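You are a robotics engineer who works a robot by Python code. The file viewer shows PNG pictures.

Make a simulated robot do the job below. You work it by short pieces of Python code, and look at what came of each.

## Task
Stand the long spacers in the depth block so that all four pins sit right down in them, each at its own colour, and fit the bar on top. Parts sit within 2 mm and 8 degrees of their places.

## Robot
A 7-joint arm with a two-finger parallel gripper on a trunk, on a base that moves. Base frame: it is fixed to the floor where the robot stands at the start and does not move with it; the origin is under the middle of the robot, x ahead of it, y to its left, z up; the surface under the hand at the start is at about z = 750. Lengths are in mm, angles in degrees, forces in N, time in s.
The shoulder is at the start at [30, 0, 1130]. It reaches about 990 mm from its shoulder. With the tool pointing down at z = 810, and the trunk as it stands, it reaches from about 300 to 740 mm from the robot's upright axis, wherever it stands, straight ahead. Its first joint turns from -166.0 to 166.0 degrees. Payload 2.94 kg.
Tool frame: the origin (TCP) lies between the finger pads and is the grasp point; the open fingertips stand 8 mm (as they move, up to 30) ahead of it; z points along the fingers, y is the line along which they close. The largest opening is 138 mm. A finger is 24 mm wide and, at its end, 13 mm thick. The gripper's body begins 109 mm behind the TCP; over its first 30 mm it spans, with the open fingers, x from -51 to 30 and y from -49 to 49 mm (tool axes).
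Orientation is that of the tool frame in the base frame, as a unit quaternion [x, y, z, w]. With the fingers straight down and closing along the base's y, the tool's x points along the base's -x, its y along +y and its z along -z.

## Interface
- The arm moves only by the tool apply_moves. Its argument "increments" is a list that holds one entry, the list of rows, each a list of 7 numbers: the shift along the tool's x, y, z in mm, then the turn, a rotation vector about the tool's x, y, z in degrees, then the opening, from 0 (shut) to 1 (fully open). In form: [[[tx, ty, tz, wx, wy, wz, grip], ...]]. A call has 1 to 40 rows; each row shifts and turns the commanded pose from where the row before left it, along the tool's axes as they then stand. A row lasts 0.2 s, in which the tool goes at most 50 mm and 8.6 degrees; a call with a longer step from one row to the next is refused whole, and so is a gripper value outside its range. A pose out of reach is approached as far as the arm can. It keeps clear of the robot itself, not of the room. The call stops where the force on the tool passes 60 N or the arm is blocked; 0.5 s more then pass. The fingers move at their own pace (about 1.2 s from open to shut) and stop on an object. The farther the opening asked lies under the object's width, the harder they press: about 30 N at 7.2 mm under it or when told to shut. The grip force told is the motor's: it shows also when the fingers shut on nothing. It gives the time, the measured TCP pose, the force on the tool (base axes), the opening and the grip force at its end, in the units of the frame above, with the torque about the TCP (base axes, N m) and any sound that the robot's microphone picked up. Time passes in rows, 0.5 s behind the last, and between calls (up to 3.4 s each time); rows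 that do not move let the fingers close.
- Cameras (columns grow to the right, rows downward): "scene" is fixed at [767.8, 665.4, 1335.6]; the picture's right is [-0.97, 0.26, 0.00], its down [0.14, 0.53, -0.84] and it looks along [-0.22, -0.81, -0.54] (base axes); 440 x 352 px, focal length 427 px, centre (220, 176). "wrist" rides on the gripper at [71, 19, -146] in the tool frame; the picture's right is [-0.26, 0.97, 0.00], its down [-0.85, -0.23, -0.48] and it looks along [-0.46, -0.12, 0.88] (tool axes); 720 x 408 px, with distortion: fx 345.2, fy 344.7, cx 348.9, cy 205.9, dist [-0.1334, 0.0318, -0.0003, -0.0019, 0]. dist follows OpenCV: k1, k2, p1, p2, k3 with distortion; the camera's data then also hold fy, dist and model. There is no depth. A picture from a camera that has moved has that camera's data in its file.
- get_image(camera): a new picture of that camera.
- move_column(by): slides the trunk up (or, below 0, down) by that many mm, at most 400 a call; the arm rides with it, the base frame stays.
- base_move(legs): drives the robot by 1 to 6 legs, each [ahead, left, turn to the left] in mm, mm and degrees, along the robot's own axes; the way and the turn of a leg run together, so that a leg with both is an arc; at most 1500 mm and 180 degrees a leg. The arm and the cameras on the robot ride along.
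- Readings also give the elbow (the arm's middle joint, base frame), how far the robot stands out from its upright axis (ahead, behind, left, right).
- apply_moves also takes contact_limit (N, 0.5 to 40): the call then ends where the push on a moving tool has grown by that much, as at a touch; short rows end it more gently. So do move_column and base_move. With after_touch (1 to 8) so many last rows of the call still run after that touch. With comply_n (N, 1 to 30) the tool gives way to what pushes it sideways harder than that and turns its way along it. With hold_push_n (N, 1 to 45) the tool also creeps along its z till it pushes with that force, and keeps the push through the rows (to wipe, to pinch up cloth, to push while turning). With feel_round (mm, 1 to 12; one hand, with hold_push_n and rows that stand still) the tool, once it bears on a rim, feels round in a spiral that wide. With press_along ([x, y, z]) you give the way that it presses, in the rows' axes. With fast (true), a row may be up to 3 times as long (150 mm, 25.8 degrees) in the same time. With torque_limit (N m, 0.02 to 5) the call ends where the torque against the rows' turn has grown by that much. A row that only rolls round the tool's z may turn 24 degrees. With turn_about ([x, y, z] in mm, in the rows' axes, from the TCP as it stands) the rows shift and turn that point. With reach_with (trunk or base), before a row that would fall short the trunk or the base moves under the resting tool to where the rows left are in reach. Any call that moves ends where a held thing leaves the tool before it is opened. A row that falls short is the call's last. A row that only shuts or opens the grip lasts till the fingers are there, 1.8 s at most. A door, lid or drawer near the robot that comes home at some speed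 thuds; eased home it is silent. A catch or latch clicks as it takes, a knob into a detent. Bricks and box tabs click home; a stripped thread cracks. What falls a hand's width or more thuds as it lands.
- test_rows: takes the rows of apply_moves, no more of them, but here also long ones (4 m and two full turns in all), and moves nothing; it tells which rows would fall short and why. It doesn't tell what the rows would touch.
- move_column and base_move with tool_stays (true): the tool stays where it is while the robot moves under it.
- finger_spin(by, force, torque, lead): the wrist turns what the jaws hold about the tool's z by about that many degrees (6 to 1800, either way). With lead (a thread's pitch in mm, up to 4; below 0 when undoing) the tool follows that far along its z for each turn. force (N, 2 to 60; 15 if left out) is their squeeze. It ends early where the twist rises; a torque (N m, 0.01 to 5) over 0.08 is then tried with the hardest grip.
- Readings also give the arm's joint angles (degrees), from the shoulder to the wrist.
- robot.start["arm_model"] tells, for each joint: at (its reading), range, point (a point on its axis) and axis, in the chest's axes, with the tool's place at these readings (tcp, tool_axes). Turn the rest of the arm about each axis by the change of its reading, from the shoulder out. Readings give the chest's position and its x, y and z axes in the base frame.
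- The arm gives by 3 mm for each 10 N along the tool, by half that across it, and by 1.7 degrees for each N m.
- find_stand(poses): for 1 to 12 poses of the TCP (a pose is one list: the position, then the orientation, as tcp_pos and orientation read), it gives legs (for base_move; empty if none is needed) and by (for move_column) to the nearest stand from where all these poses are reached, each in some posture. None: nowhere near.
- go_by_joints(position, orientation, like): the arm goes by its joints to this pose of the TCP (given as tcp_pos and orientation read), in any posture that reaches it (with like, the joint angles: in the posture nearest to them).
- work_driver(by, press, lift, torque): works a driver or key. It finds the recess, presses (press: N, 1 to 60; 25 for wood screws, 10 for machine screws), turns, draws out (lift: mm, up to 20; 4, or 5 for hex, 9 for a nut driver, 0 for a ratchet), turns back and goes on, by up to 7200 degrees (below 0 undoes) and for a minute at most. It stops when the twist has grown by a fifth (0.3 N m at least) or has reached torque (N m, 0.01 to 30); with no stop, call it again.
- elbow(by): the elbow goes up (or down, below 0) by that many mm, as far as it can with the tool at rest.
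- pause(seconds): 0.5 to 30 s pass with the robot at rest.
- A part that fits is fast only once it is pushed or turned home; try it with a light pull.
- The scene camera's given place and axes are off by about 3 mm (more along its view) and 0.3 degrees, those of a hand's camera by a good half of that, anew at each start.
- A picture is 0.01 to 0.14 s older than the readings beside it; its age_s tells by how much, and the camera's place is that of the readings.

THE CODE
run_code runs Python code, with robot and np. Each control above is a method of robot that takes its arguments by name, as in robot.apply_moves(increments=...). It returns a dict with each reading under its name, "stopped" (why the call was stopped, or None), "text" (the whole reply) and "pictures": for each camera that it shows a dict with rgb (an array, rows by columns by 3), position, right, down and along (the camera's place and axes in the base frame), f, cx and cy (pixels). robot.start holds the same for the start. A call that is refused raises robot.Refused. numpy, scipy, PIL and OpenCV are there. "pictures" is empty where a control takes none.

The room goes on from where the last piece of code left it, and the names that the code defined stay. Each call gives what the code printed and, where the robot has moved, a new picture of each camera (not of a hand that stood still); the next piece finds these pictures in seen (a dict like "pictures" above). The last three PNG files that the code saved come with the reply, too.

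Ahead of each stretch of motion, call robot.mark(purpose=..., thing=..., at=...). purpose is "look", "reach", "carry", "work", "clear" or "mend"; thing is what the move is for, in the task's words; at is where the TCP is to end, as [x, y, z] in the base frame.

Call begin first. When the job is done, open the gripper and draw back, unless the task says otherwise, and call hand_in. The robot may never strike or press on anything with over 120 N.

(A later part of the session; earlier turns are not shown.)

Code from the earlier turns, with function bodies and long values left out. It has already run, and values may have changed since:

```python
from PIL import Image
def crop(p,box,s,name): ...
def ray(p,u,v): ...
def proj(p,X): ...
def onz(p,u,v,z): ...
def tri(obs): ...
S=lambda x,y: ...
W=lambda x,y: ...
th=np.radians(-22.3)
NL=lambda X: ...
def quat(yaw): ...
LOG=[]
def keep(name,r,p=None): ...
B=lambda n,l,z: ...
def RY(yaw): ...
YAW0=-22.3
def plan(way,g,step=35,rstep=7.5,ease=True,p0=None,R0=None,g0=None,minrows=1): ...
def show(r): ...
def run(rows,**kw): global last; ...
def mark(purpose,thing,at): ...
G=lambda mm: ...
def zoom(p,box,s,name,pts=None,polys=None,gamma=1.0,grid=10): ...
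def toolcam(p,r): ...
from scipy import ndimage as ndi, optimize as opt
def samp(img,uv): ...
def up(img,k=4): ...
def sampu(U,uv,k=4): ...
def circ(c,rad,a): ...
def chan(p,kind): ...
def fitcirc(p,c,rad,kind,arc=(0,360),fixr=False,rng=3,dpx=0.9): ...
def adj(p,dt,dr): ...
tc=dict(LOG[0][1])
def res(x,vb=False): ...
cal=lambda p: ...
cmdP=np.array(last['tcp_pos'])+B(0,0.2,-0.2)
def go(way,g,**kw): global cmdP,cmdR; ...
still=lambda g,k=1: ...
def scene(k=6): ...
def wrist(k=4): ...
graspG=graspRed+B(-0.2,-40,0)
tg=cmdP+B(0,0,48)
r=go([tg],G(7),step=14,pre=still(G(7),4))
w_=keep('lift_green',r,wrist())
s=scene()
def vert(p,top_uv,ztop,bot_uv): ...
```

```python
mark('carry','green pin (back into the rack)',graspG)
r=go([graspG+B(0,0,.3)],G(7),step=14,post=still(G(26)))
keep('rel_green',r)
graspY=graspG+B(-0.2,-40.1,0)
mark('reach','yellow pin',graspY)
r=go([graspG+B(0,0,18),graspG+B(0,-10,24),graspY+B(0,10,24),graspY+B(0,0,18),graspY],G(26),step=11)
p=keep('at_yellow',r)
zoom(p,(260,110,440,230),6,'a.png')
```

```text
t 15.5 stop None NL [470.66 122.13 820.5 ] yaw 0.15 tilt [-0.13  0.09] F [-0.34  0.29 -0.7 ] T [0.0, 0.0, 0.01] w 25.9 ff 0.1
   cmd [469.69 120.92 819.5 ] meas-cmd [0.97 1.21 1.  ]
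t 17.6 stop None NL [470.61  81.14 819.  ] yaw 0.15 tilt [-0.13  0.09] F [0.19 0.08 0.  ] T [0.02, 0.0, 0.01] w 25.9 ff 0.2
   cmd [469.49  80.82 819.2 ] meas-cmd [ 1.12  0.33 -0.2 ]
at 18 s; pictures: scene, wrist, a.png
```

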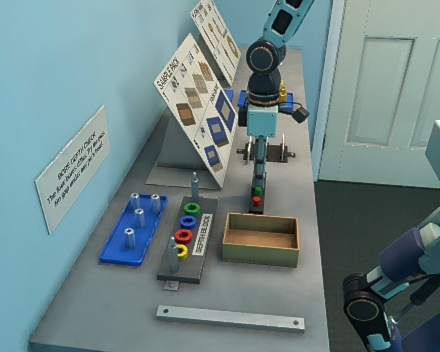

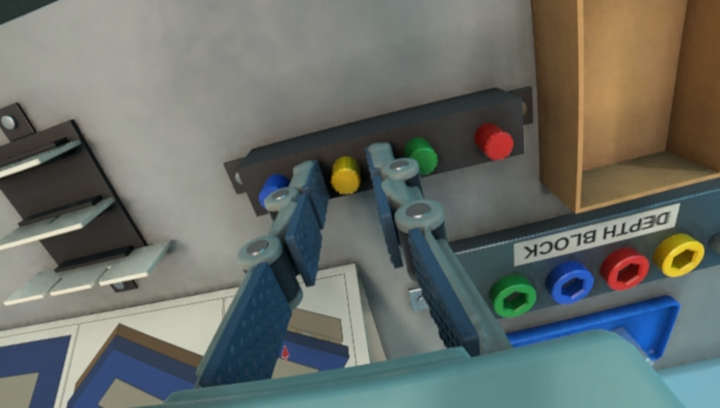

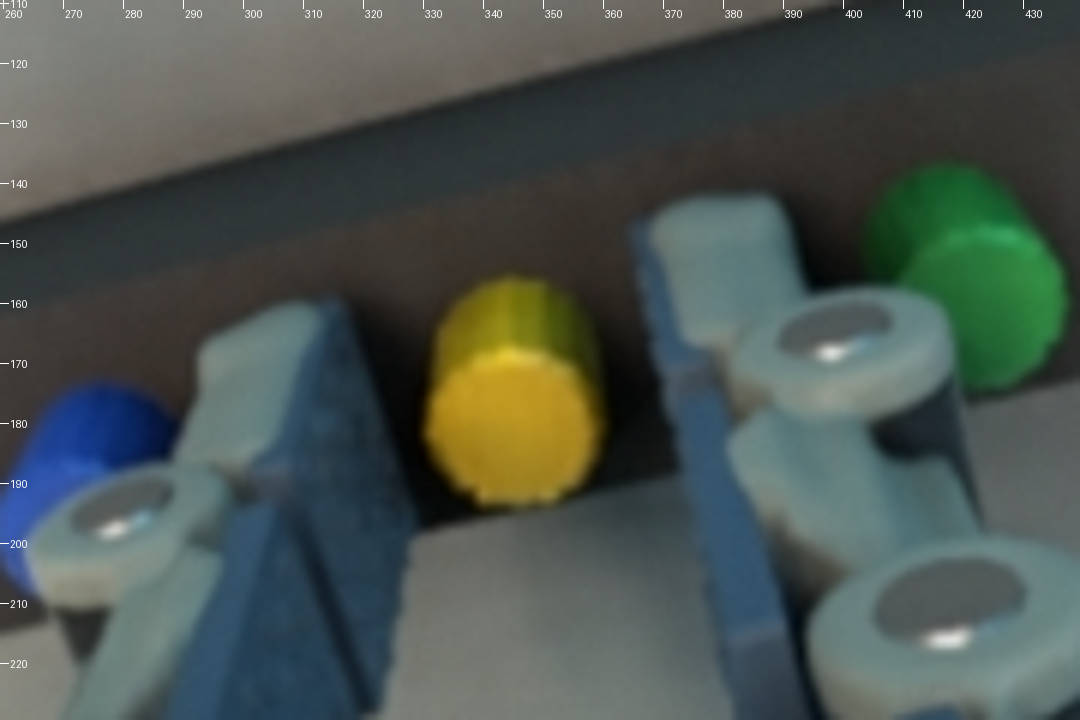

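```python
tg=cmdP+B(0,0,48)
mark('carry','yellow pin (lift out of the rack)',tg)
r=go([tg],G(7),step=14,pre=still(G(7),4))
w_=keep('lift_yellow',r,wrist())
s=scene(); zoom(s,(235,150,285,210),14,'a.png',gamma=.7)
zoom(w_,(315,120,380,200),12,'b.png',gamma=.7)
print(proj(s,[B(470,80,z) for z in (784.6,832.6,822.6,812.6,802.6)]))
```

```text
t 20.2 stop None NL [469.69  81.53 866.8 ] yaw 0.15 tilt [-0.25  0.07] F [-0.9   1.14  0.2 ] T [-0.03, 0.04, 0.0] w 15.3 ff 30.2
   cmd [469.49  80.82 867.2 ] meas-cmd [ 0.2   0.71 -0.4 ]
[[260.49 182.87]
 [261.59 165.18]
 [261.35 168.95]
 [261.12 172.67]
 [260.89 176.35]]
at 20 s; pictures: scene, wrist, a.png, b.png
```

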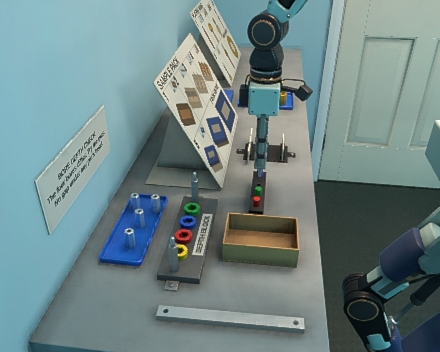

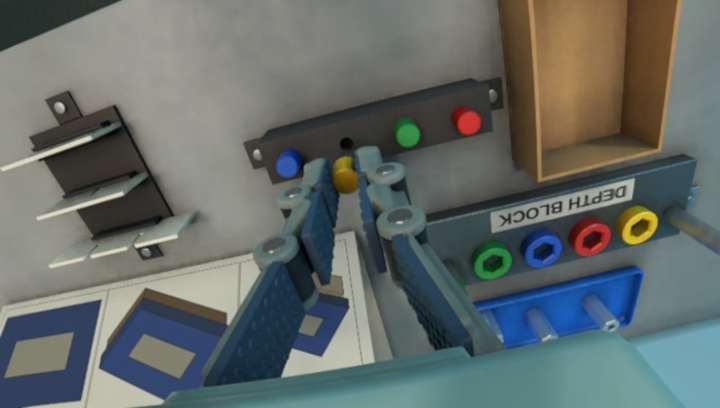

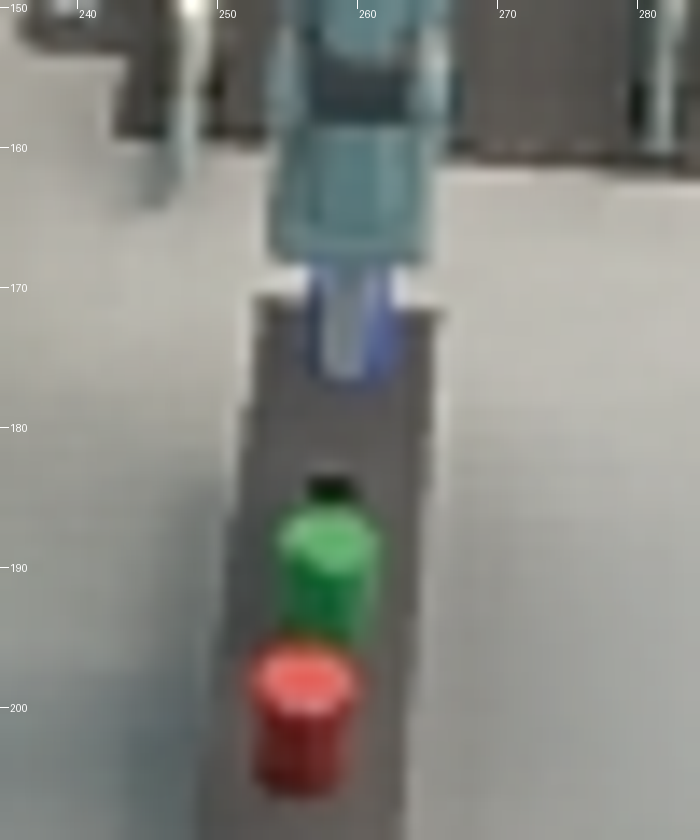

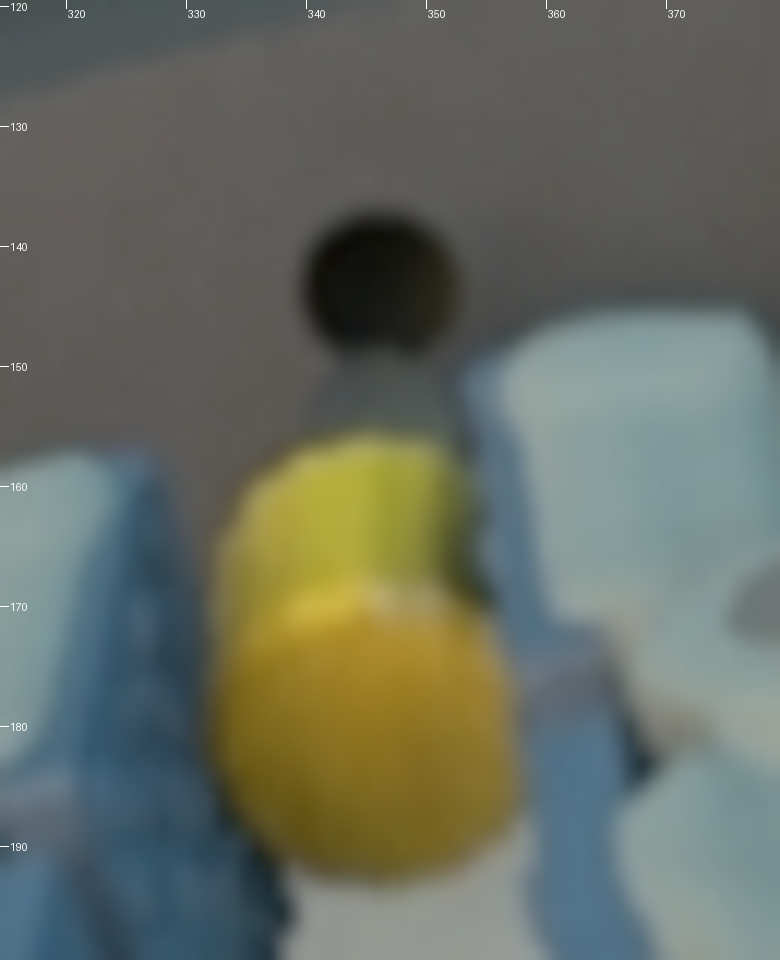

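```python
SP={'A':B(695.5,168,791.5),'B':B(741.5,169.7,791.5),'C':B(715.5,223.7,791.5),'D':B(717,289.3,791.5)}
def tiles(ps,pts,half=14,s=9,name='a.png',gamma=1):
    W_=Image.new('RGB',(2*half*s*len(pts),2*half*s*len(ps)))
    for i,p in enumerate(ps):
        for j,X in enumerate(pts):
            u,v=np.round(proj(p,X)).astype(int)
            W_.paste(zoom(p,(u-half,v-half,u+half,v+half),s,None,grid=0,gamma=gamma),(j*2*half*s,i*2*half*s))
    W_.save(name)
tiles([cal(LOG[0][1]),cal(LOG[1][1]),cal(LOG[-1][1]),s],list(SP.values()))
```

```text
at 20 s; pictures: a.png
```

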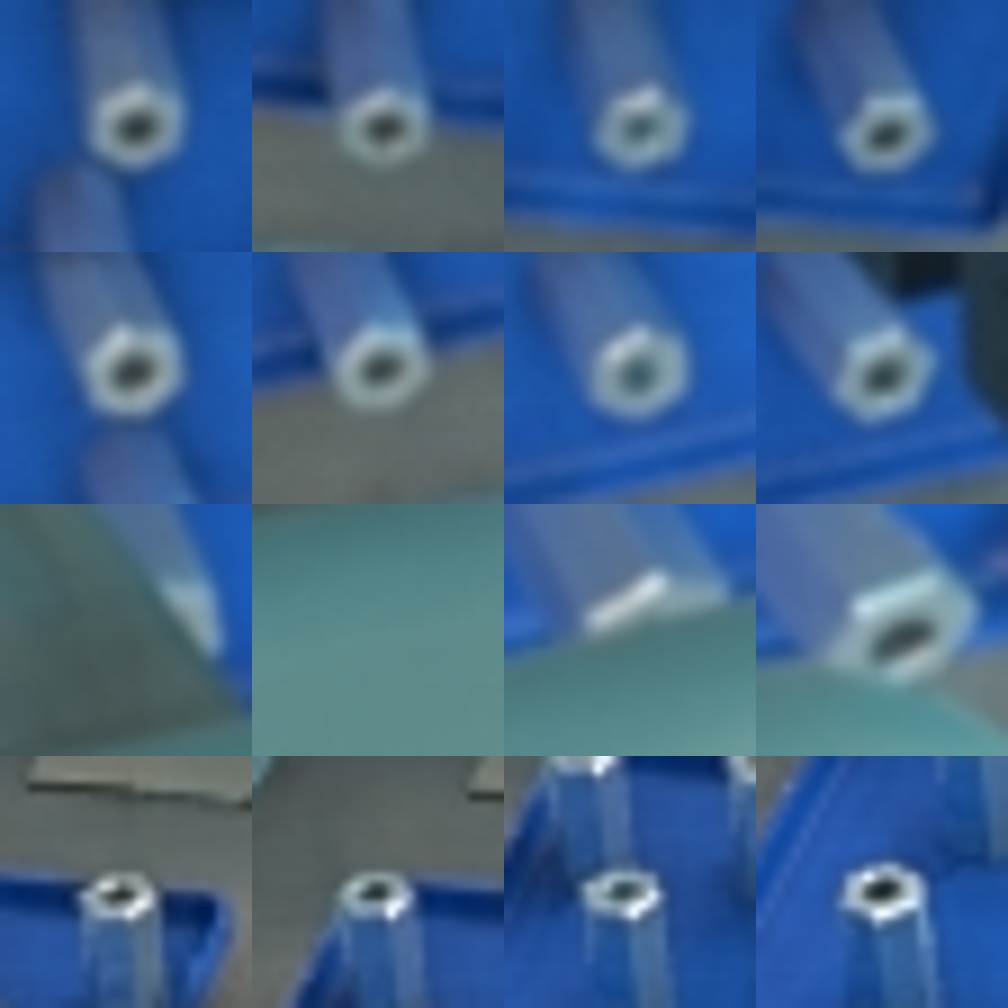

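```python
mark('carry','yellow pin (back into the rack)',graspY)
r=go([graspY+B(0,0,.3)],G(7),step=14,post=still(G(26)))
keep('rel_yellow',r)
graspB=graspY+B(-0.2,-40.0,0)
mark('reach','blue pin',graspB)
r=go([graspY+B(0,0,18),graspY+B(0,-10,24),graspB+B(0,10,24),graspB+B(0,0,18),graspB],G(26),step=11)
p=keep('at_blue',r,wrist())
zoom(p,(260,110,440,230),6,'a.png')
```

```text
t 21.7 stop None NL [469.55  81.36 819.3 ] yaw 0.15 tilt [0.11 0.02] F [-0.28 -0.11 -0.9 ] T [-0.03, 0.02, -0.01] w 25.7 ff 0.1
   cmd [469.49  80.82 819.5 ] meas-cmd [ 0.06  0.54 -0.2 ]
t 23.8 stop None NL [470.57  40.38 819.5 ] yaw 0.15 tilt [0.11 0.02] F [-0.74 -0.3   0.1 ] T [0.0, 0.0, -0.03] w 25.7 ff 0.1
   cmd [469.29  40.82 819.2 ] meas-cmd [ 1.28 -0.44  0.3 ]
at 24 s; pictures: scene, wrist, a.png
```

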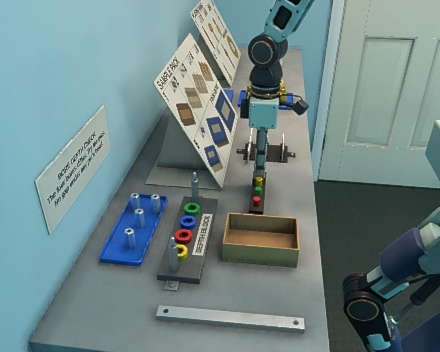

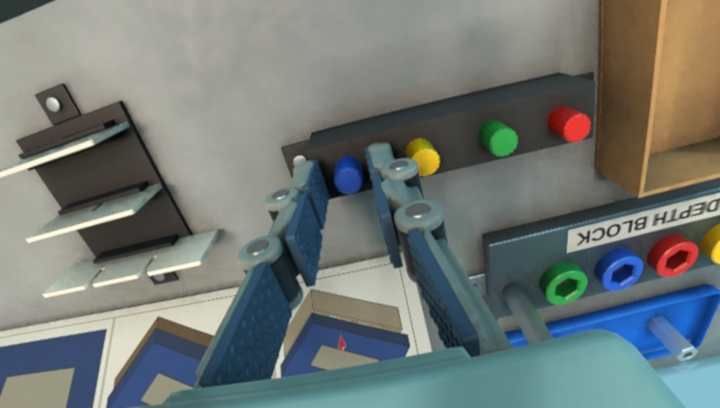

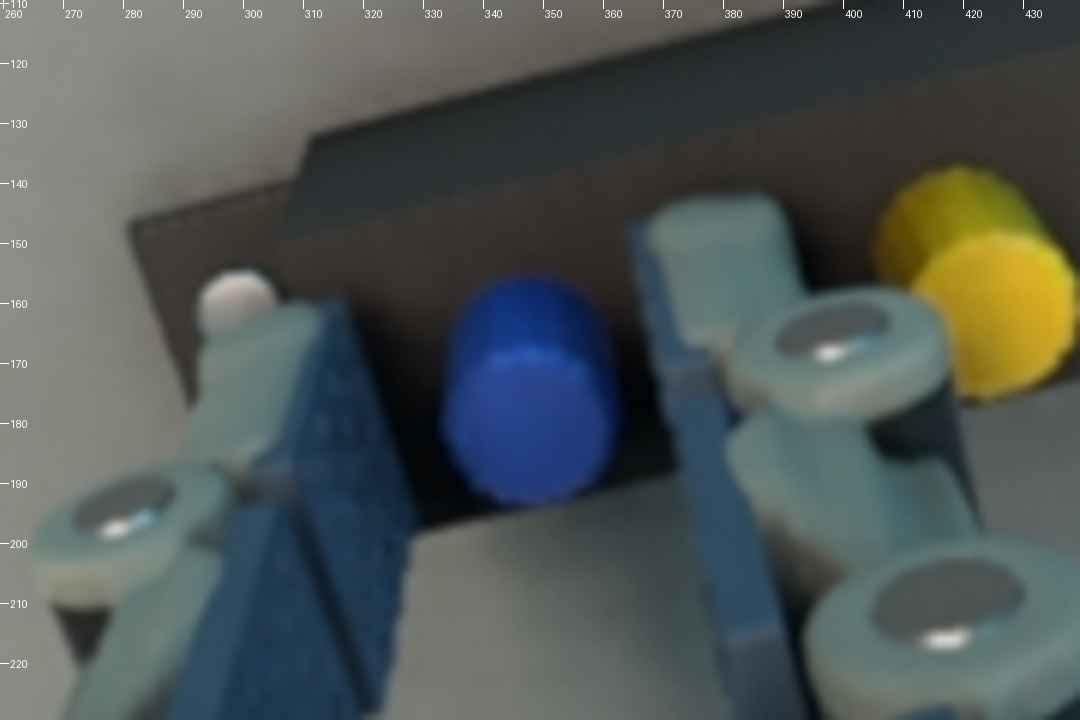

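```python
graspB=cmdP+B(0,1.0,0)
tg=graspB+B(0,0,48)
mark('carry','blue pin (lift out of the rack)',tg)
r=go([graspB],G(20),post=still(G(7)))
keep('grip_blue',r)
r=go([tg],G(7),step=14)
w_=keep('lift_blue',r,wrist())
s=scene(); zoom(s,(235,140,285,200),14,'a.png',gamma=.7)
zoom(w_,(315,120,380,200),12,'b.png',gamma=.7)
print(proj(s,[B(470,40,z) for z in (784.6,832.6,822.6,812.6,802.6)]))
```

```text
t 24.8 stop None NL [469.6   41.17 819.5 ] yaw 0.04 tilt [0.11 0.02] F [-0.98 -0.51 -0.4 ] T [0.02, -0.03, 0.03] w 15.2 ff 19.2
   cmd [469.29  41.82 819.2 ] meas-cmd [ 0.31 -0.65  0.3 ]
t 26.1 stop None NL [470.02  41.99 866.6 ] yaw 0.04 tilt [0.11 0.02] F [-0.9   0.61  0.4 ] T [0.02, 0.0, 0.01] w 15.2 ff 19.2
   cmd [469.29  41.82 867.2 ] meas-cmd [ 0.73  0.17 -0.6 ]
[[261.31 173.64]
 [262.39 156.3 ]
 [262.16 159.99]
 [261.93 163.64]
 [261.71 167.24]]
at 26 s; pictures: scene, wrist, a.png, b.png
```

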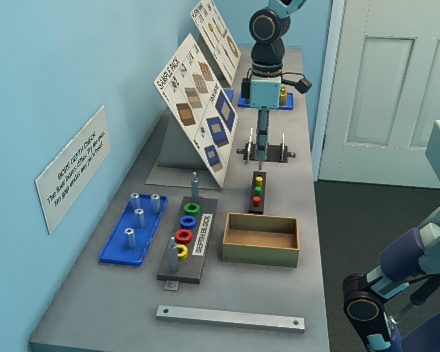

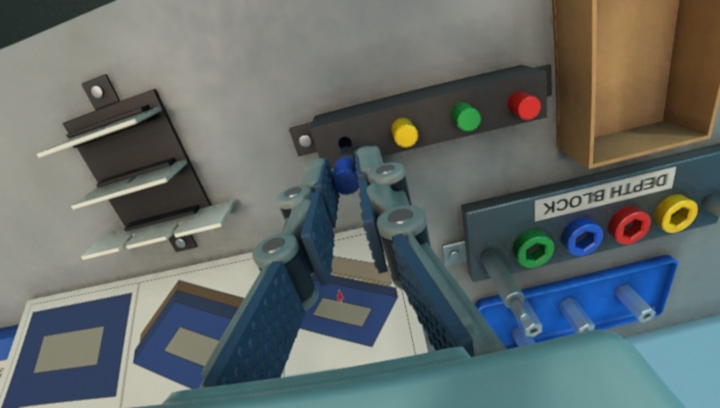

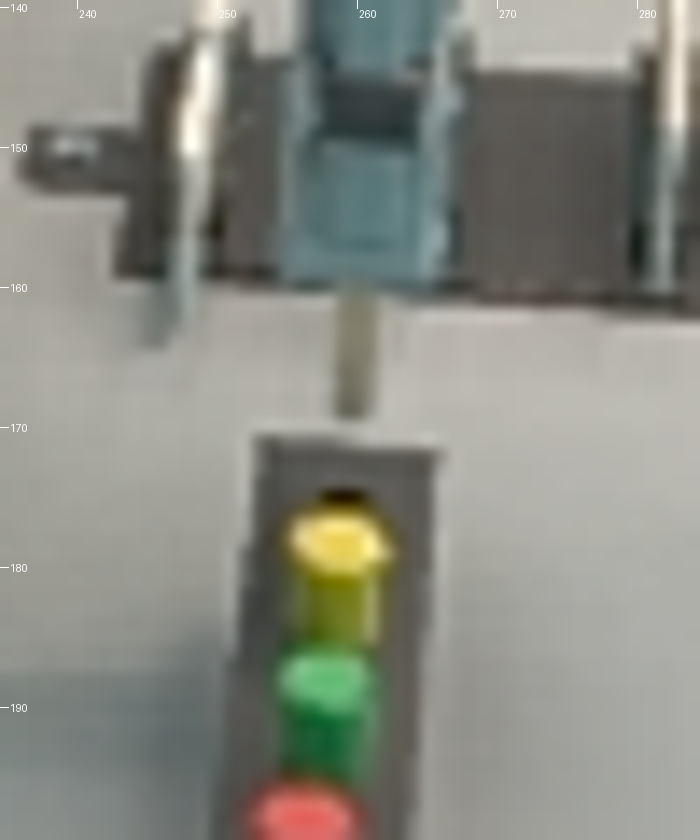

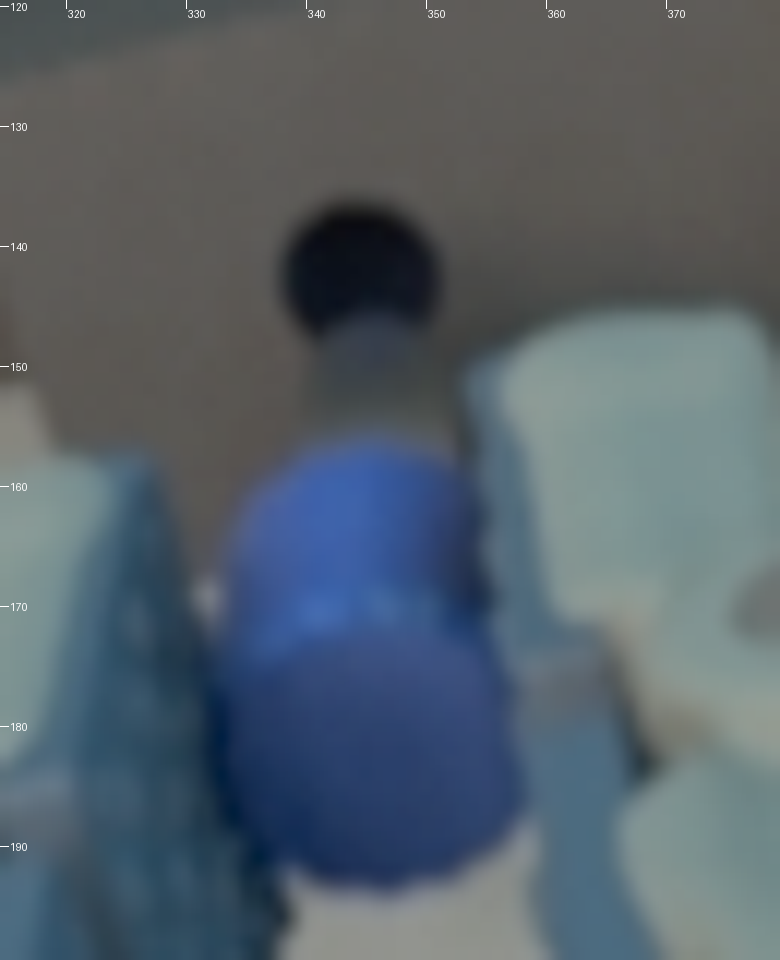

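```python
tg=B(717,289,882)
mark('carry','blue pin (try it in the first spacer)',tg)
r=go([B(485,100,893),B(530,200,900),B(620,265,897),tg],G(7),step=36)
p=keep('overD',r,wrist())
zoom(p,(0,0,720,408),2,'a.png',grid=0)
zoom(p,(315,110,380,200),12,'b.png',gamma=.8)
```

```text
t 29.1 stop None NL [716.57 290.21 880.7 ] yaw 0.04 tilt [0. 0.] F [ 0.41  0.06 -0.5 ] T [0.0, 0.02, -0.02] w 15.2 ff 19.4
   cmd [717. 289. 882.] meas-cmd [-0.43  1.21 -1.3 ]
at 29 s; pictures: scene, wrist, a.png, b.png
```

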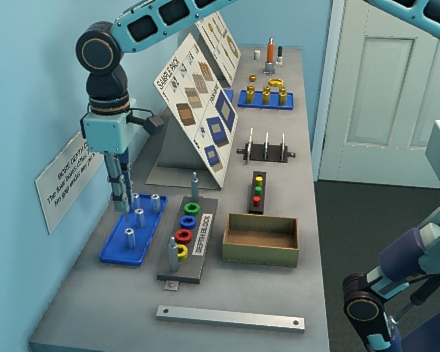

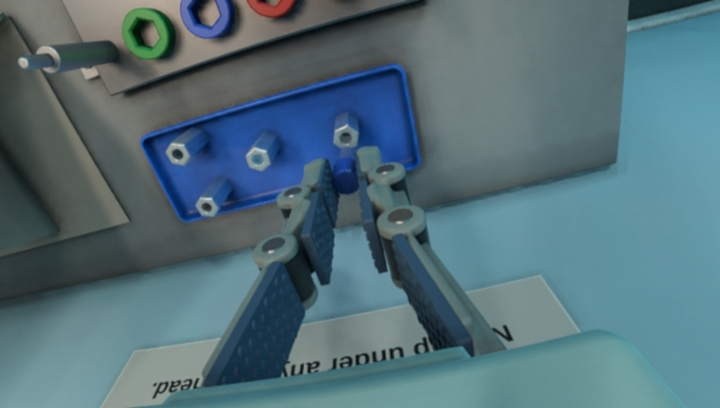

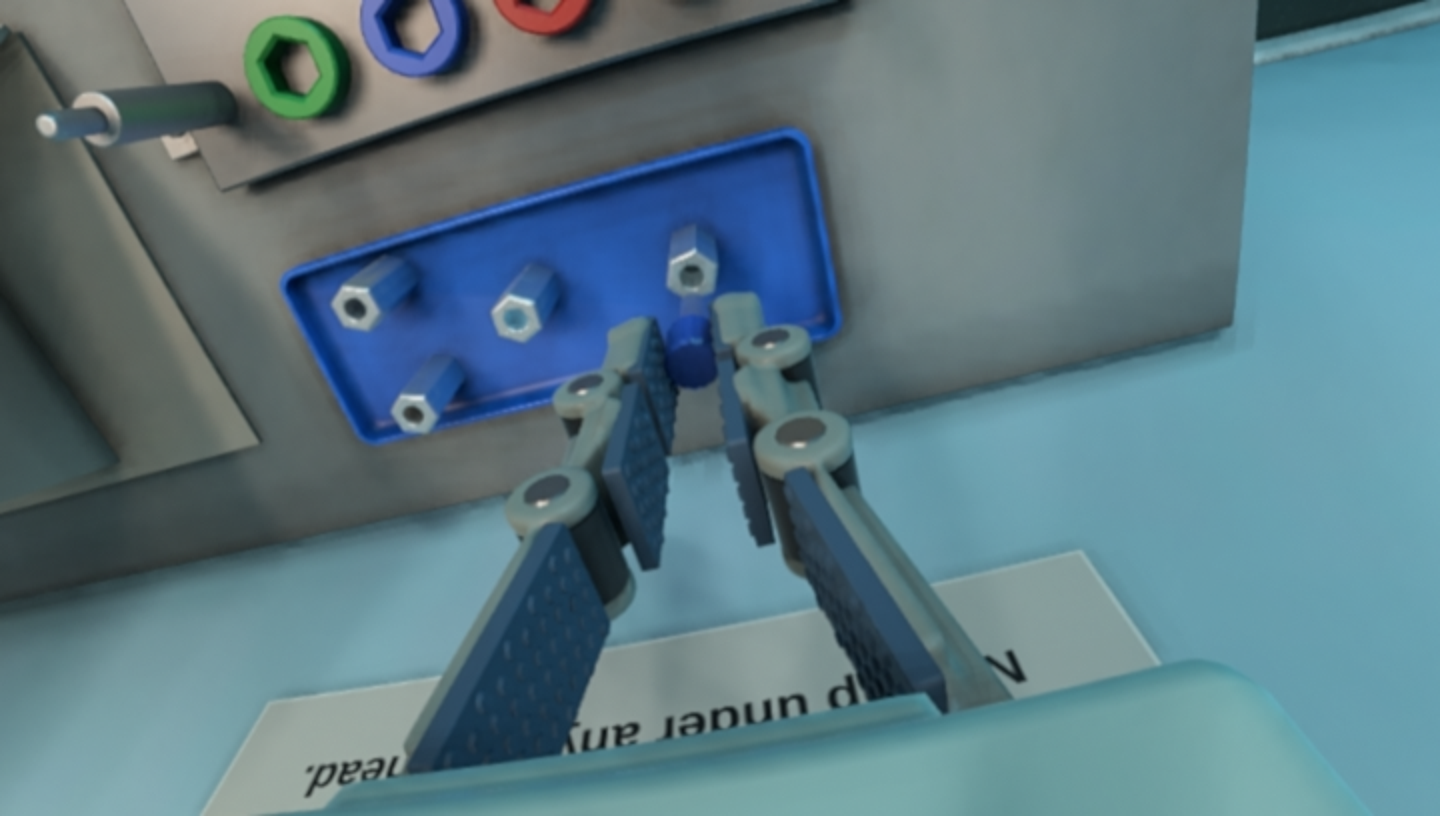

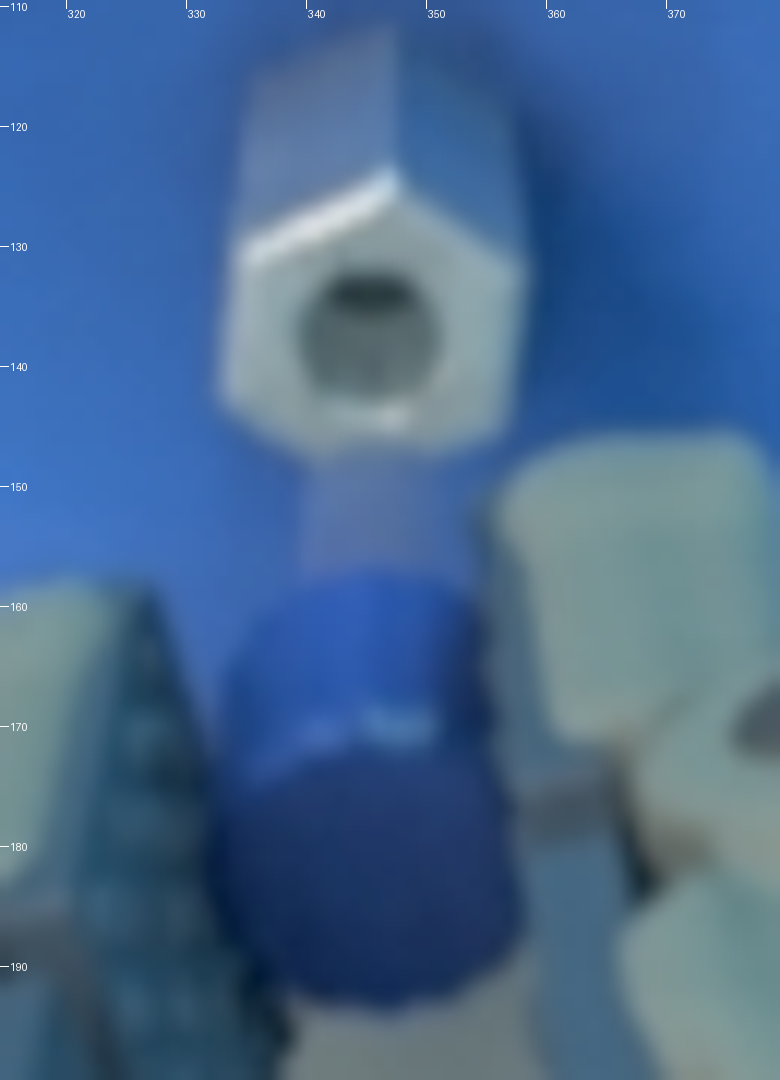

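```python
def hexpts(c,af,ang,k=8,lo=.15,hi=.85):
    # ang: direction of a flat's normal, from n toward l (deg)
    P_=[];N_=[]
    for i in range(6):
        a=np.radians(ang+60*i)+th; nn=np.array([np.cos(a),np.sin(a),0]); tt=np.array([-nn[1],nn[0],0])
        for s_ in np.linspace(lo,hi,k): P_.append(c+nn*af/2+tt*(s_-.5)*af/np.sqrt(3)); N_.append(nn)
    return np.array(P_),np.array(N_)
def hexpoly(c,af,ang): return circ(c,af/np.sqrt(3),np.radians(ang+30+60*np.arange(7))+th)
def fithex(p,c,af,kind,sign=1,ang0=None,rng=2.5,fixaf=False,mask=None,dpx=.9):
    U=up(chan(p,kind)); c=np.array(c,float); d=dpx*np.linalg.norm(c-p['position'])/p['f']
    def sc_(x):
        P_,N_=hexpts(np.array([x[0],x[1],c[2]]),af if fixaf else x[3],x[2]*8)
        g=sign*(sampu(U,proj(p,P_-d*N_))-sampu(U,proj(p,P_+d*N_)))
        g=np.sign(g)*np.sqrt(np.abs(g)+4)
        if mask is not None: g=g*mask(proj(p,P_))
        return -np.mean(g)
    angs=np.arange(-30,30,7.5) if ang0 is None else [ang0]
    b=min((sc_([c[0]+i,c[1]+j,a/8,af]),i,j,a) for i in np.arange(-rng,rng+.1,.5) for j in np.arange(-rng,rng+.1,.5) for a in angs)
    x0=np.array([c[0]+b[1],c[1]+b[2],b[3]/8,af])
    o=opt.minimize(sc_,x0,method='Nelder-Mead',options=dict(initial_simplex=np.vstack([x0,x0+np.eye(4)*.35]),xatol=.005,fatol=1e-4))
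    return np.array([o.x[0],o.x[1],c[2]]),o.x[2]*8,(af if fixaf else o.x[3]),-o.fun
p=cal(LOG[-1][1]); polys=[];FH={}
for k,X in SP.items():
    c,a,af,s_=fithex(p,X,16.5,'red',rng=3); cb,rb,sb=fitcirc(p,c,4,'-lum',rng=1)
    FH[k]=(c,a); print(k,NL(c),round(a,1),round(af,2),round(s_,1),'bore',NL(cb),round(rb,2),round(sb,1)); polys+=[proj(p,hexpoly(c,af,a))]
    ob=[(p,*proj(p,c))]
    for i in (0,1,2):
        if i==2 and k in 'BC': continue
        q=cal(LOG[i][1]); c2,r2,s2=fitcirc(q,X,4,'-lum',rng=3.5,fixr=True); ob.append((q,*proj(q,c2))); print('    ',i,NL(c2),round(s2,1))
    X,e=tri(ob); print('  tri',NL(X),e)
zoom(p,(155,105,375,230),6,'a.png',polys=polys)
tiles([p],[FH[k][0] for k in 'ABCD'],half=15,s=12,name='b.png')
for k,(c,rad,kind) in {'green':(B(610,176,776.7),17,'green'),'blue':(B(610,222,776.7),17,'blue')}.items():
    c,rr,s_=fitcirc(p,c,rad,kind); print(k,NL(c),rr,s_); 
```

```text
A [693.96 167.9  791.5 ] -25.9 16.33 8.7 bore [694.17 167.76 791.5 ] 4.05 9.2
     0 [695.45 168.95 791.5 ] 7.9
     1 [692.79 168.4  791.5 ] 8.3
     2 [696.38 167.31 791.5 ] 7.5
  tri [693.49 168.19 792.94] [0.55, 0.77, 1.39, 0.99]
B [740.49 169.72 791.5 ] -20.2 16.74 8.3 bore [740.7  169.42 791.5 ] 3.91 8.7
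     0 [741.66 170.8  791.5 ] 7.7
     1 [739.08 169.95 791.5 ] 8.0
  tri [739.97 170.19 792.16] [0.23, 0.92, 1.13]
C [714.42 224.41 791.5 ] -33.4 16.51 8.5 bore [714.43 224.19 791.5 ] 4.09 6.3
     0 [715.49 224.6  791.5 ] 6.4
     1 [713.44 223.89 791.5 ] 7.0
  tri [714.47 224.27 791.43] [0.11, 0.86, 0.84]
D [715.94 290.1  791.5 ] 8.9 16.65 7.5 bore [716.06 290.   791.5 ] 4.1 7.2
     0 [717.35 290.32 791.5 ] 7.6
     1 [714.78 289.44 791.5 ] 7.9
     2 [717.83 289.34 791.5 ] 7.2
  tri [715.76 289.49 792.31] [0.68, 0.77, 1.27, 0.92]
green [611.16 176.69 776.7 ] 16.022454068648308 6.240747451782227
blue [610.93 223.11 776.7 ] 16.34616708669428 4.567324161529541
at 29 s; pictures: a.png, b.png
```

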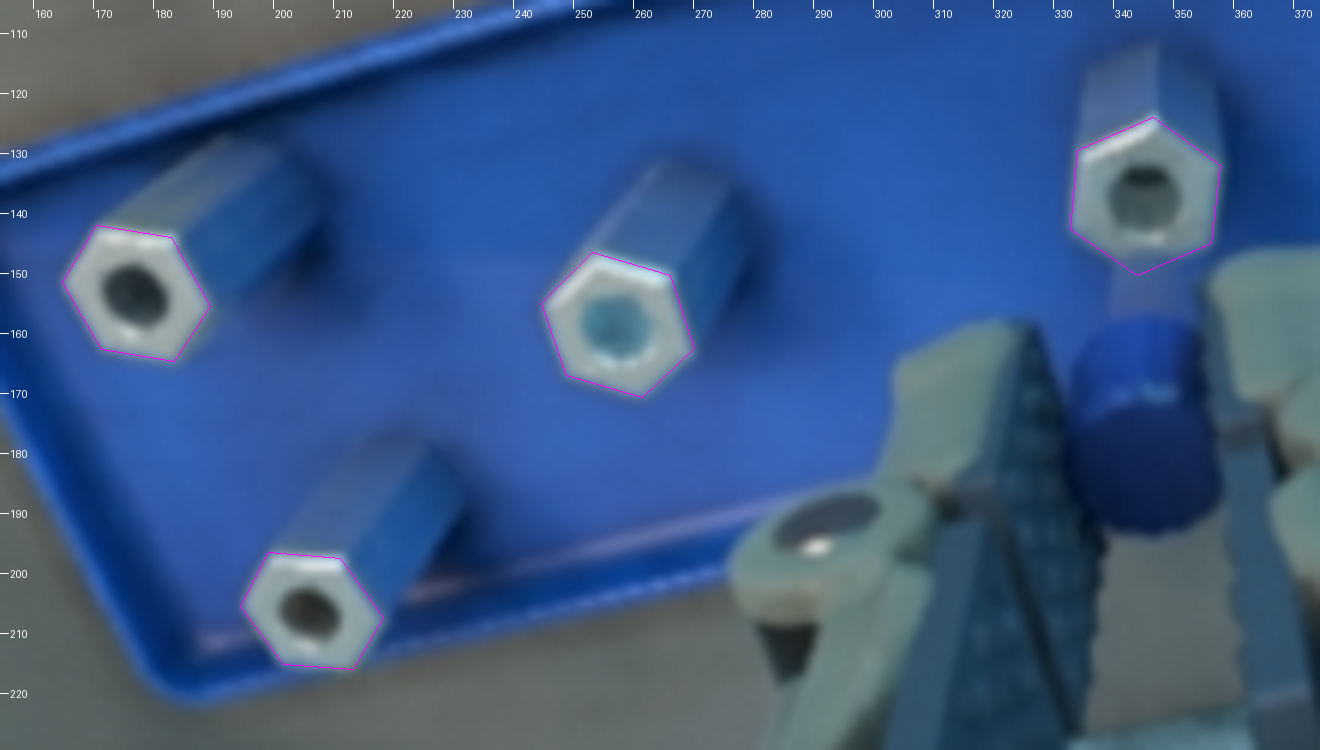

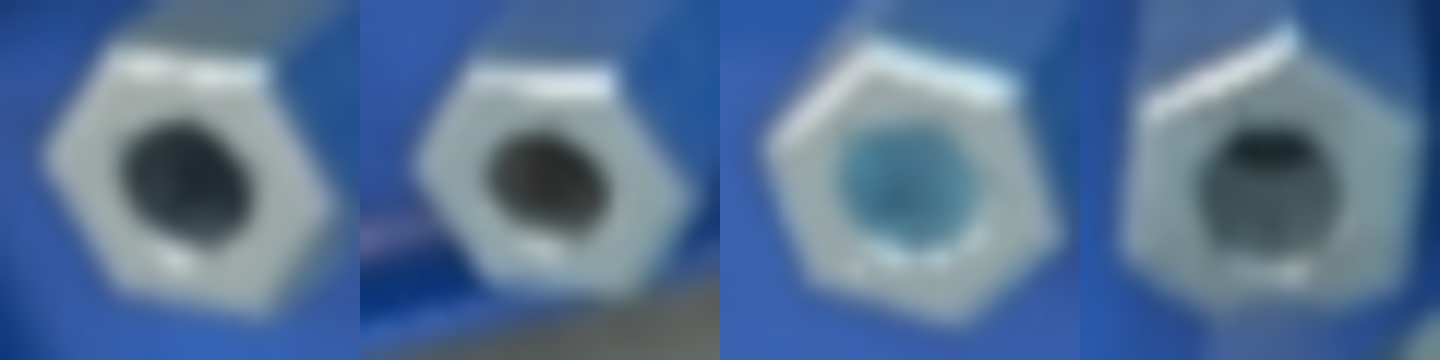

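```python
TC=cal(tc)      # calibrated camera in the tool frame
def intool(u,v,z): return onz(TC,u,v,z)
def tview(p):
    """picture with a camera pose in a frame that rides with the tool: n=-x, l=+y, z=-z (for the fit routines)"""
    q=dict(p); R=RY(YAW0)
    for k in('position','right','down','along'): q[k]=R.apply(TC[k])
    return q
for nm,kind in (('at_blue','blue'),('grip_blue','blue'),('lift_blue','blue'),('overD','blue')):
    pp=[a for a in LOG if a[0]==nm][0][1]
    c,rr,s_=fitcirc(tview(pp),B(0,0,-16.9),7.4,kind,arc=(-70,70),fixr=True,rng=2) ; print(nm,NL(c),rr,s_)
pp=[a for a in LOG if a[0]=='lift_blue'][0][1]
c,rr,s_=fitcirc(tview(pp),B(0,0,-82.2),4.4,'-lum',arc=(60,300),rng=2); print('rack hole',NL(c),rr,s_)
q=tview(LOG[-1][1])
for zt in (87.7,88.7,89.7):
    c,rr,s_=fitcirc(q,B(0,0,-zt),4.1,'-lum',rng=2); print('bore',NL(c),rr,s_)
pl=[proj(q,circ(B(0.9,0,-z),rad,np.linspace(0,6.29,50))) for z,rad in((16.9,7.5),(34.9,7.5),(64.9,3.3))]
a=zoom(q,(325,125,370,200),12,None,polys=pl); b=zoom(pp,(325,125,370,200),12,None,polys=pl,gamma=.7)
W_=Image.new('RGB',(a.width*2,a.height));W_.paste(a,(0,0));W_.paste(b,(a.width,0));W_.save('a.png')
```

```text
at_blue [ -0.7   1.  -16.9] 7.4 7.018322467803955
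grip_blue [ -1.45   1.62 -16.9 ] 7.4 2.308777332305908
lift_blue [  1.33   0.17 -16.9 ] 7.4 2.8462486267089844
overD [ -4.87   1.04 -16.9 ] 7.4 2.26971173286438
rack hole [ -0.22  -1.51 -82.2 ] 4.523175480967275 6.282104015350342
bore [ -1.95  -0.54 -87.7 ] 4.063293166311151 7.2129340171813965
bore [ -1.66  -0.63 -88.7 ] 4.086546701780565 7.21199893951416
bore [ -1.36  -0.72 -89.7 ] 4.09983167192275 7.21107292175293
at 29 s; pictures: a.png
```

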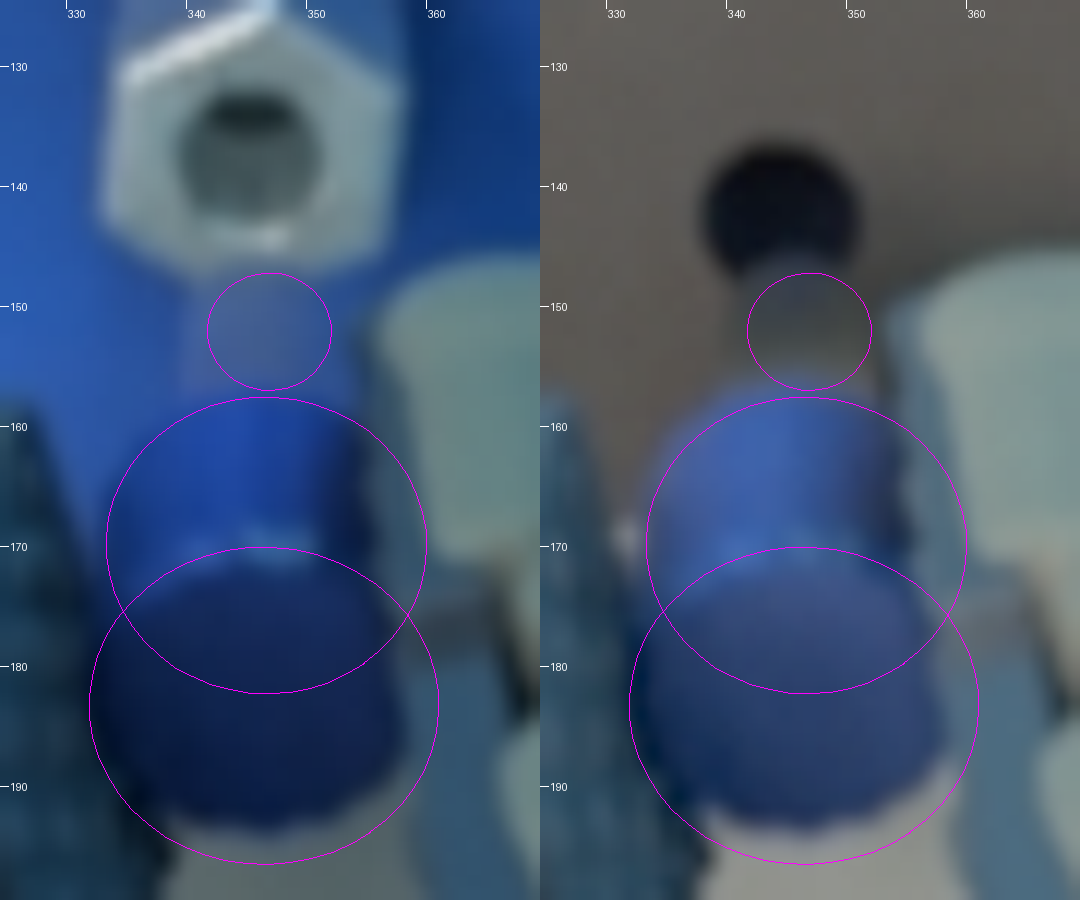

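```python
PIN=np.array([-0.15,-0.65])
def over(p,zt,ang,af=16.5,draw='a.png',c0=None,L=30):
    q=tview(p); c0=B(PIN[0],PIN[1],-zt) if c0 is None else c0
    mask=lambda uv:((uv[:,0]<352.5)|(uv[:,1]<147))&~((np.abs(uv[:,0]-345.5)<7.5)&(uv[:,1]>144+(30-L)*.55))&(uv[:,1]<156)
    c,a,af,s_=fithex(q,c0,af,'red',ang0=ang,rng=2,fixaf=True,mask=mask)
    print('hex in tool',NL(c),'ang %.1f score %.1f'%(a,s_),'offset',NL(c)[:2]-PIN)
    if draw: zoom(q,(315,120,380,200),12,draw,polys=[proj(q,hexpoly(c,af,a)),proj(q,circ(c,4.05,np.linspace(0,6.29,40))),proj(q,circ(B(PIN[0],PIN[1],-zt),3.6,np.linspace(0,6.29,40)))],gamma=.8)
    return NL(c)[:2]-PIN
tg=cmdP+B(-1.5,0,-20)
mark('work','blue pin (sound the first spacer)',tg+B(0,0,-34))
r=go([tg],G(7),step=9)
p=keep('nearD',r,wrist())
d=over(p,r['tcp_pos'][2]-792,8.9)
```

```text
t 30.4 stop None NL [716.12 290.25 862.3 ] yaw 0.04 tilt [0.11 0.02] F [0.01 0.76 0.1 ] T [0.0, -0.01, 0.0] w 15.2 ff 19.3
   cmd [715.5 289.  862. ] meas-cmd [0.62 1.25 0.3 ]
hex in tool [ -1.16  -0.27 -70.3 ] ang 9.6 score 5.1 offset [-1.01  0.38]
at 30 s; pictures: scene, wrist, a.png
```

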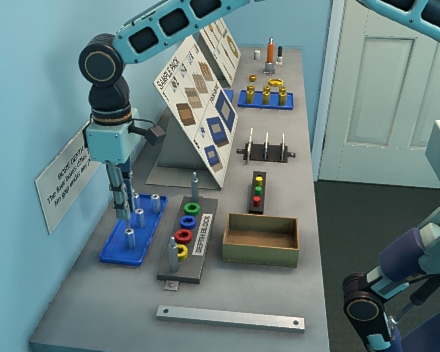

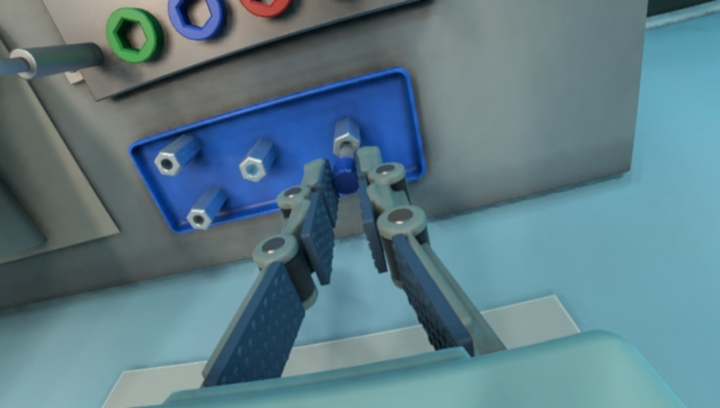

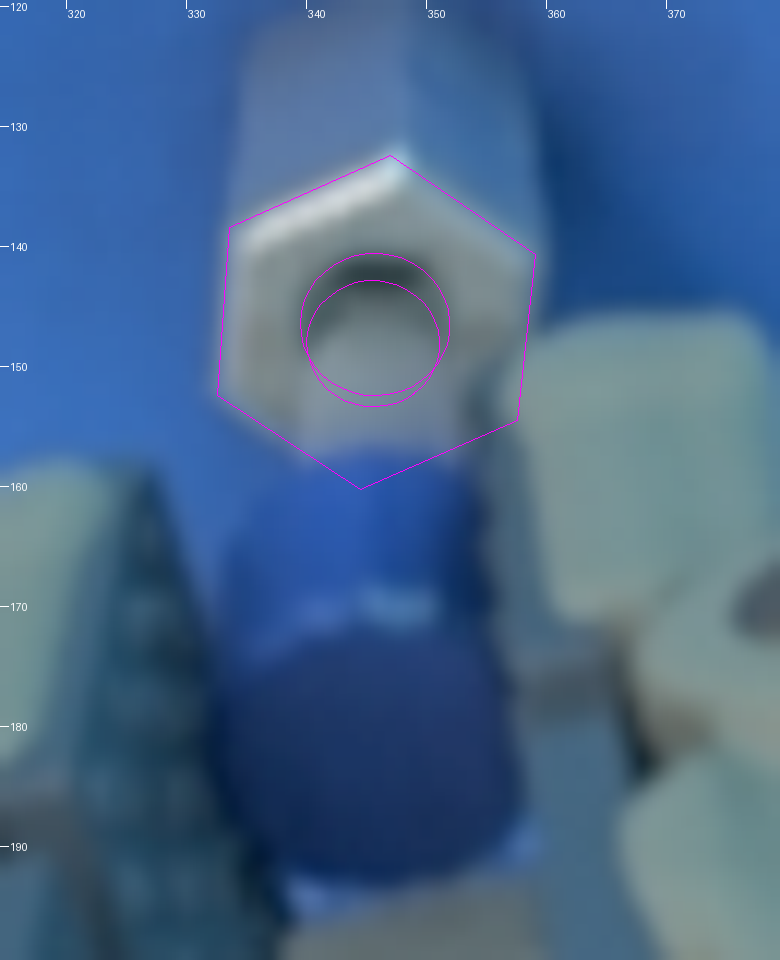

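```python
r=go([cmdP+B(-0.9,0.2,-3.5)],G(7),step=2,contact_limit=3)
p=keep('nearD2',r,wrist())
d=over(p,r['tcp_pos'][2]-792,8.9)
s=scene(); zoom(s,(105,195,155,255),14,'b.png',gamma=.8)
```

```text
t 31.3 stop None NL [715.43 291.15 859.3 ] yaw 0.04 tilt [0.11 0.02] F [ 0.22 -0.02 -0.2 ] T [-0.02, 0.0, 0.0] w 15.2 ff 19.0
   cmd [714.6 289.2 858.5] meas-cmd [0.83 1.95 0.8 ]
hex in tool [ -0.02  -0.19 -67.3 ] ang 10.9 score 4.2 offset [0.13 0.46]
at 31 s; pictures: scene, wrist, a.png, b.png
```

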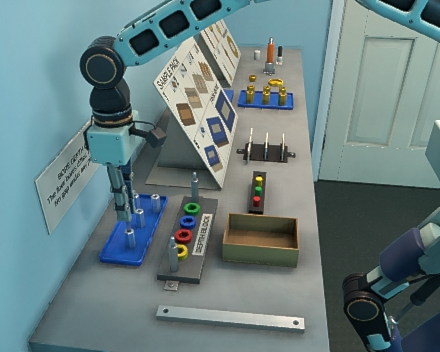

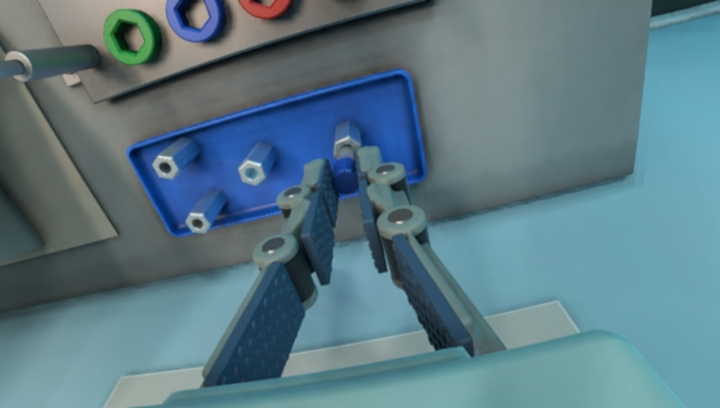

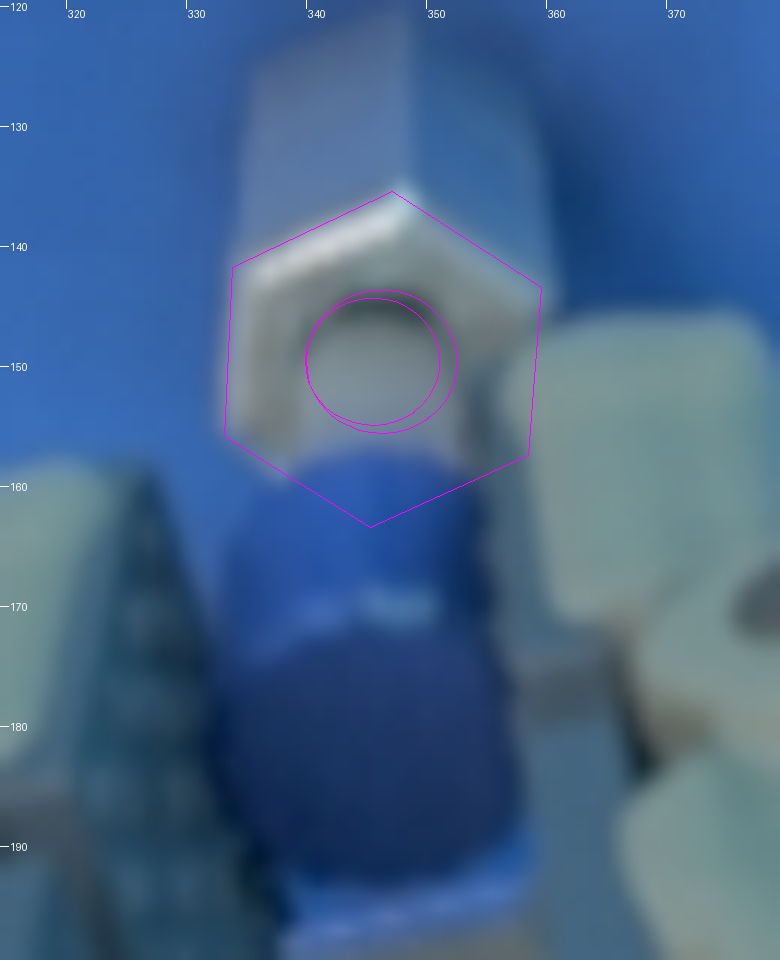

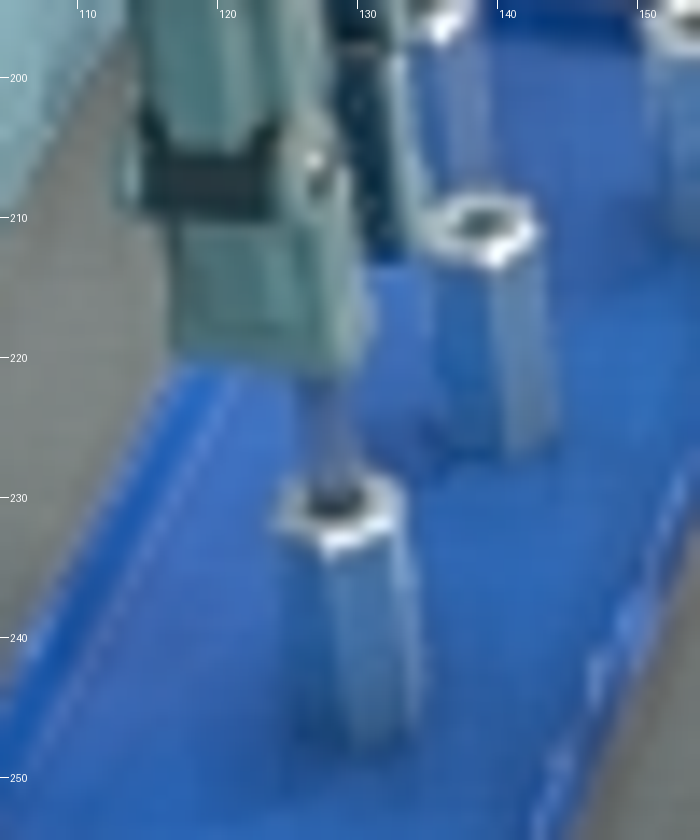

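```python
hovD=cmdP+B(0.1,0.3,0)
r=go([hovD+B(0,0,-1),hovD+B(0,0,-35)],G(7),step=2,ease=False,contact_limit=3)
p=keep('inD',r,wrist())
d=over(p,r['tcp_pos'][2]-792,8.9,L=15)
s=scene(); zoom(s,(105,195,155,255),14,'b.png',gamma=.8)
```

```text
t 34.5 stop stopped in row 13: the force on the tool changed by as much as was asked; the commanded pose now lies on the row's line, as far along as the tool got NL [715.29 292.28 838.7 ] yaw 0.04 tilt [0.11 0.02] F [-0.48 -0.41  0.1 ] T [0.0, -0.01, 0.01] w 15.2 ff 18.8
clock: 34.5
tcp_pos: [772.7, -1.0, 838.7]
orientation: [0.193, 0.981, 0.0, 0.001]
wrist_force: [-0.6, -0.2, 0.1]
wrist_torque: [0.0, -0.01, 0.01]
width: 15.2
finger_force: 18.8
joint angles: [-6.2, 63.0, 3.3, 58.4, -3.3, 58.6, 9.0]
elbow: [463.1, 69.4, 1266.4]
joints allow a turn about the tool's z of: [180.0, -200.0]
trunk travel left (down, up): [-350.0, 104.0]
robot x, y, heading: [113.8, 178.7, -22.7]
stands out: [728.0, 283.0, 283.0, 283.0]
chest position: [112.7, 177.0, 1130.3]
chest axes: [[0.9236, -0.3835, 0.0], [0.3835, 0.9236, 0.0], [0.0, 0.0, 1.0]]
stopped in row 13: the force on the tool changed by as much as was asked; the commanded pose now lies on the row's line, as far along as the tool got
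   cmd [715.29 292.28 838.7 ] meas-cmd [0. 0. 0.]
hex in tool [  0.39  -0.4  -46.7 ] ang 10.4 score 2.2 offset [0.54 0.25]
at 34 s; pictures: scene, wrist, a.png, b.png
```

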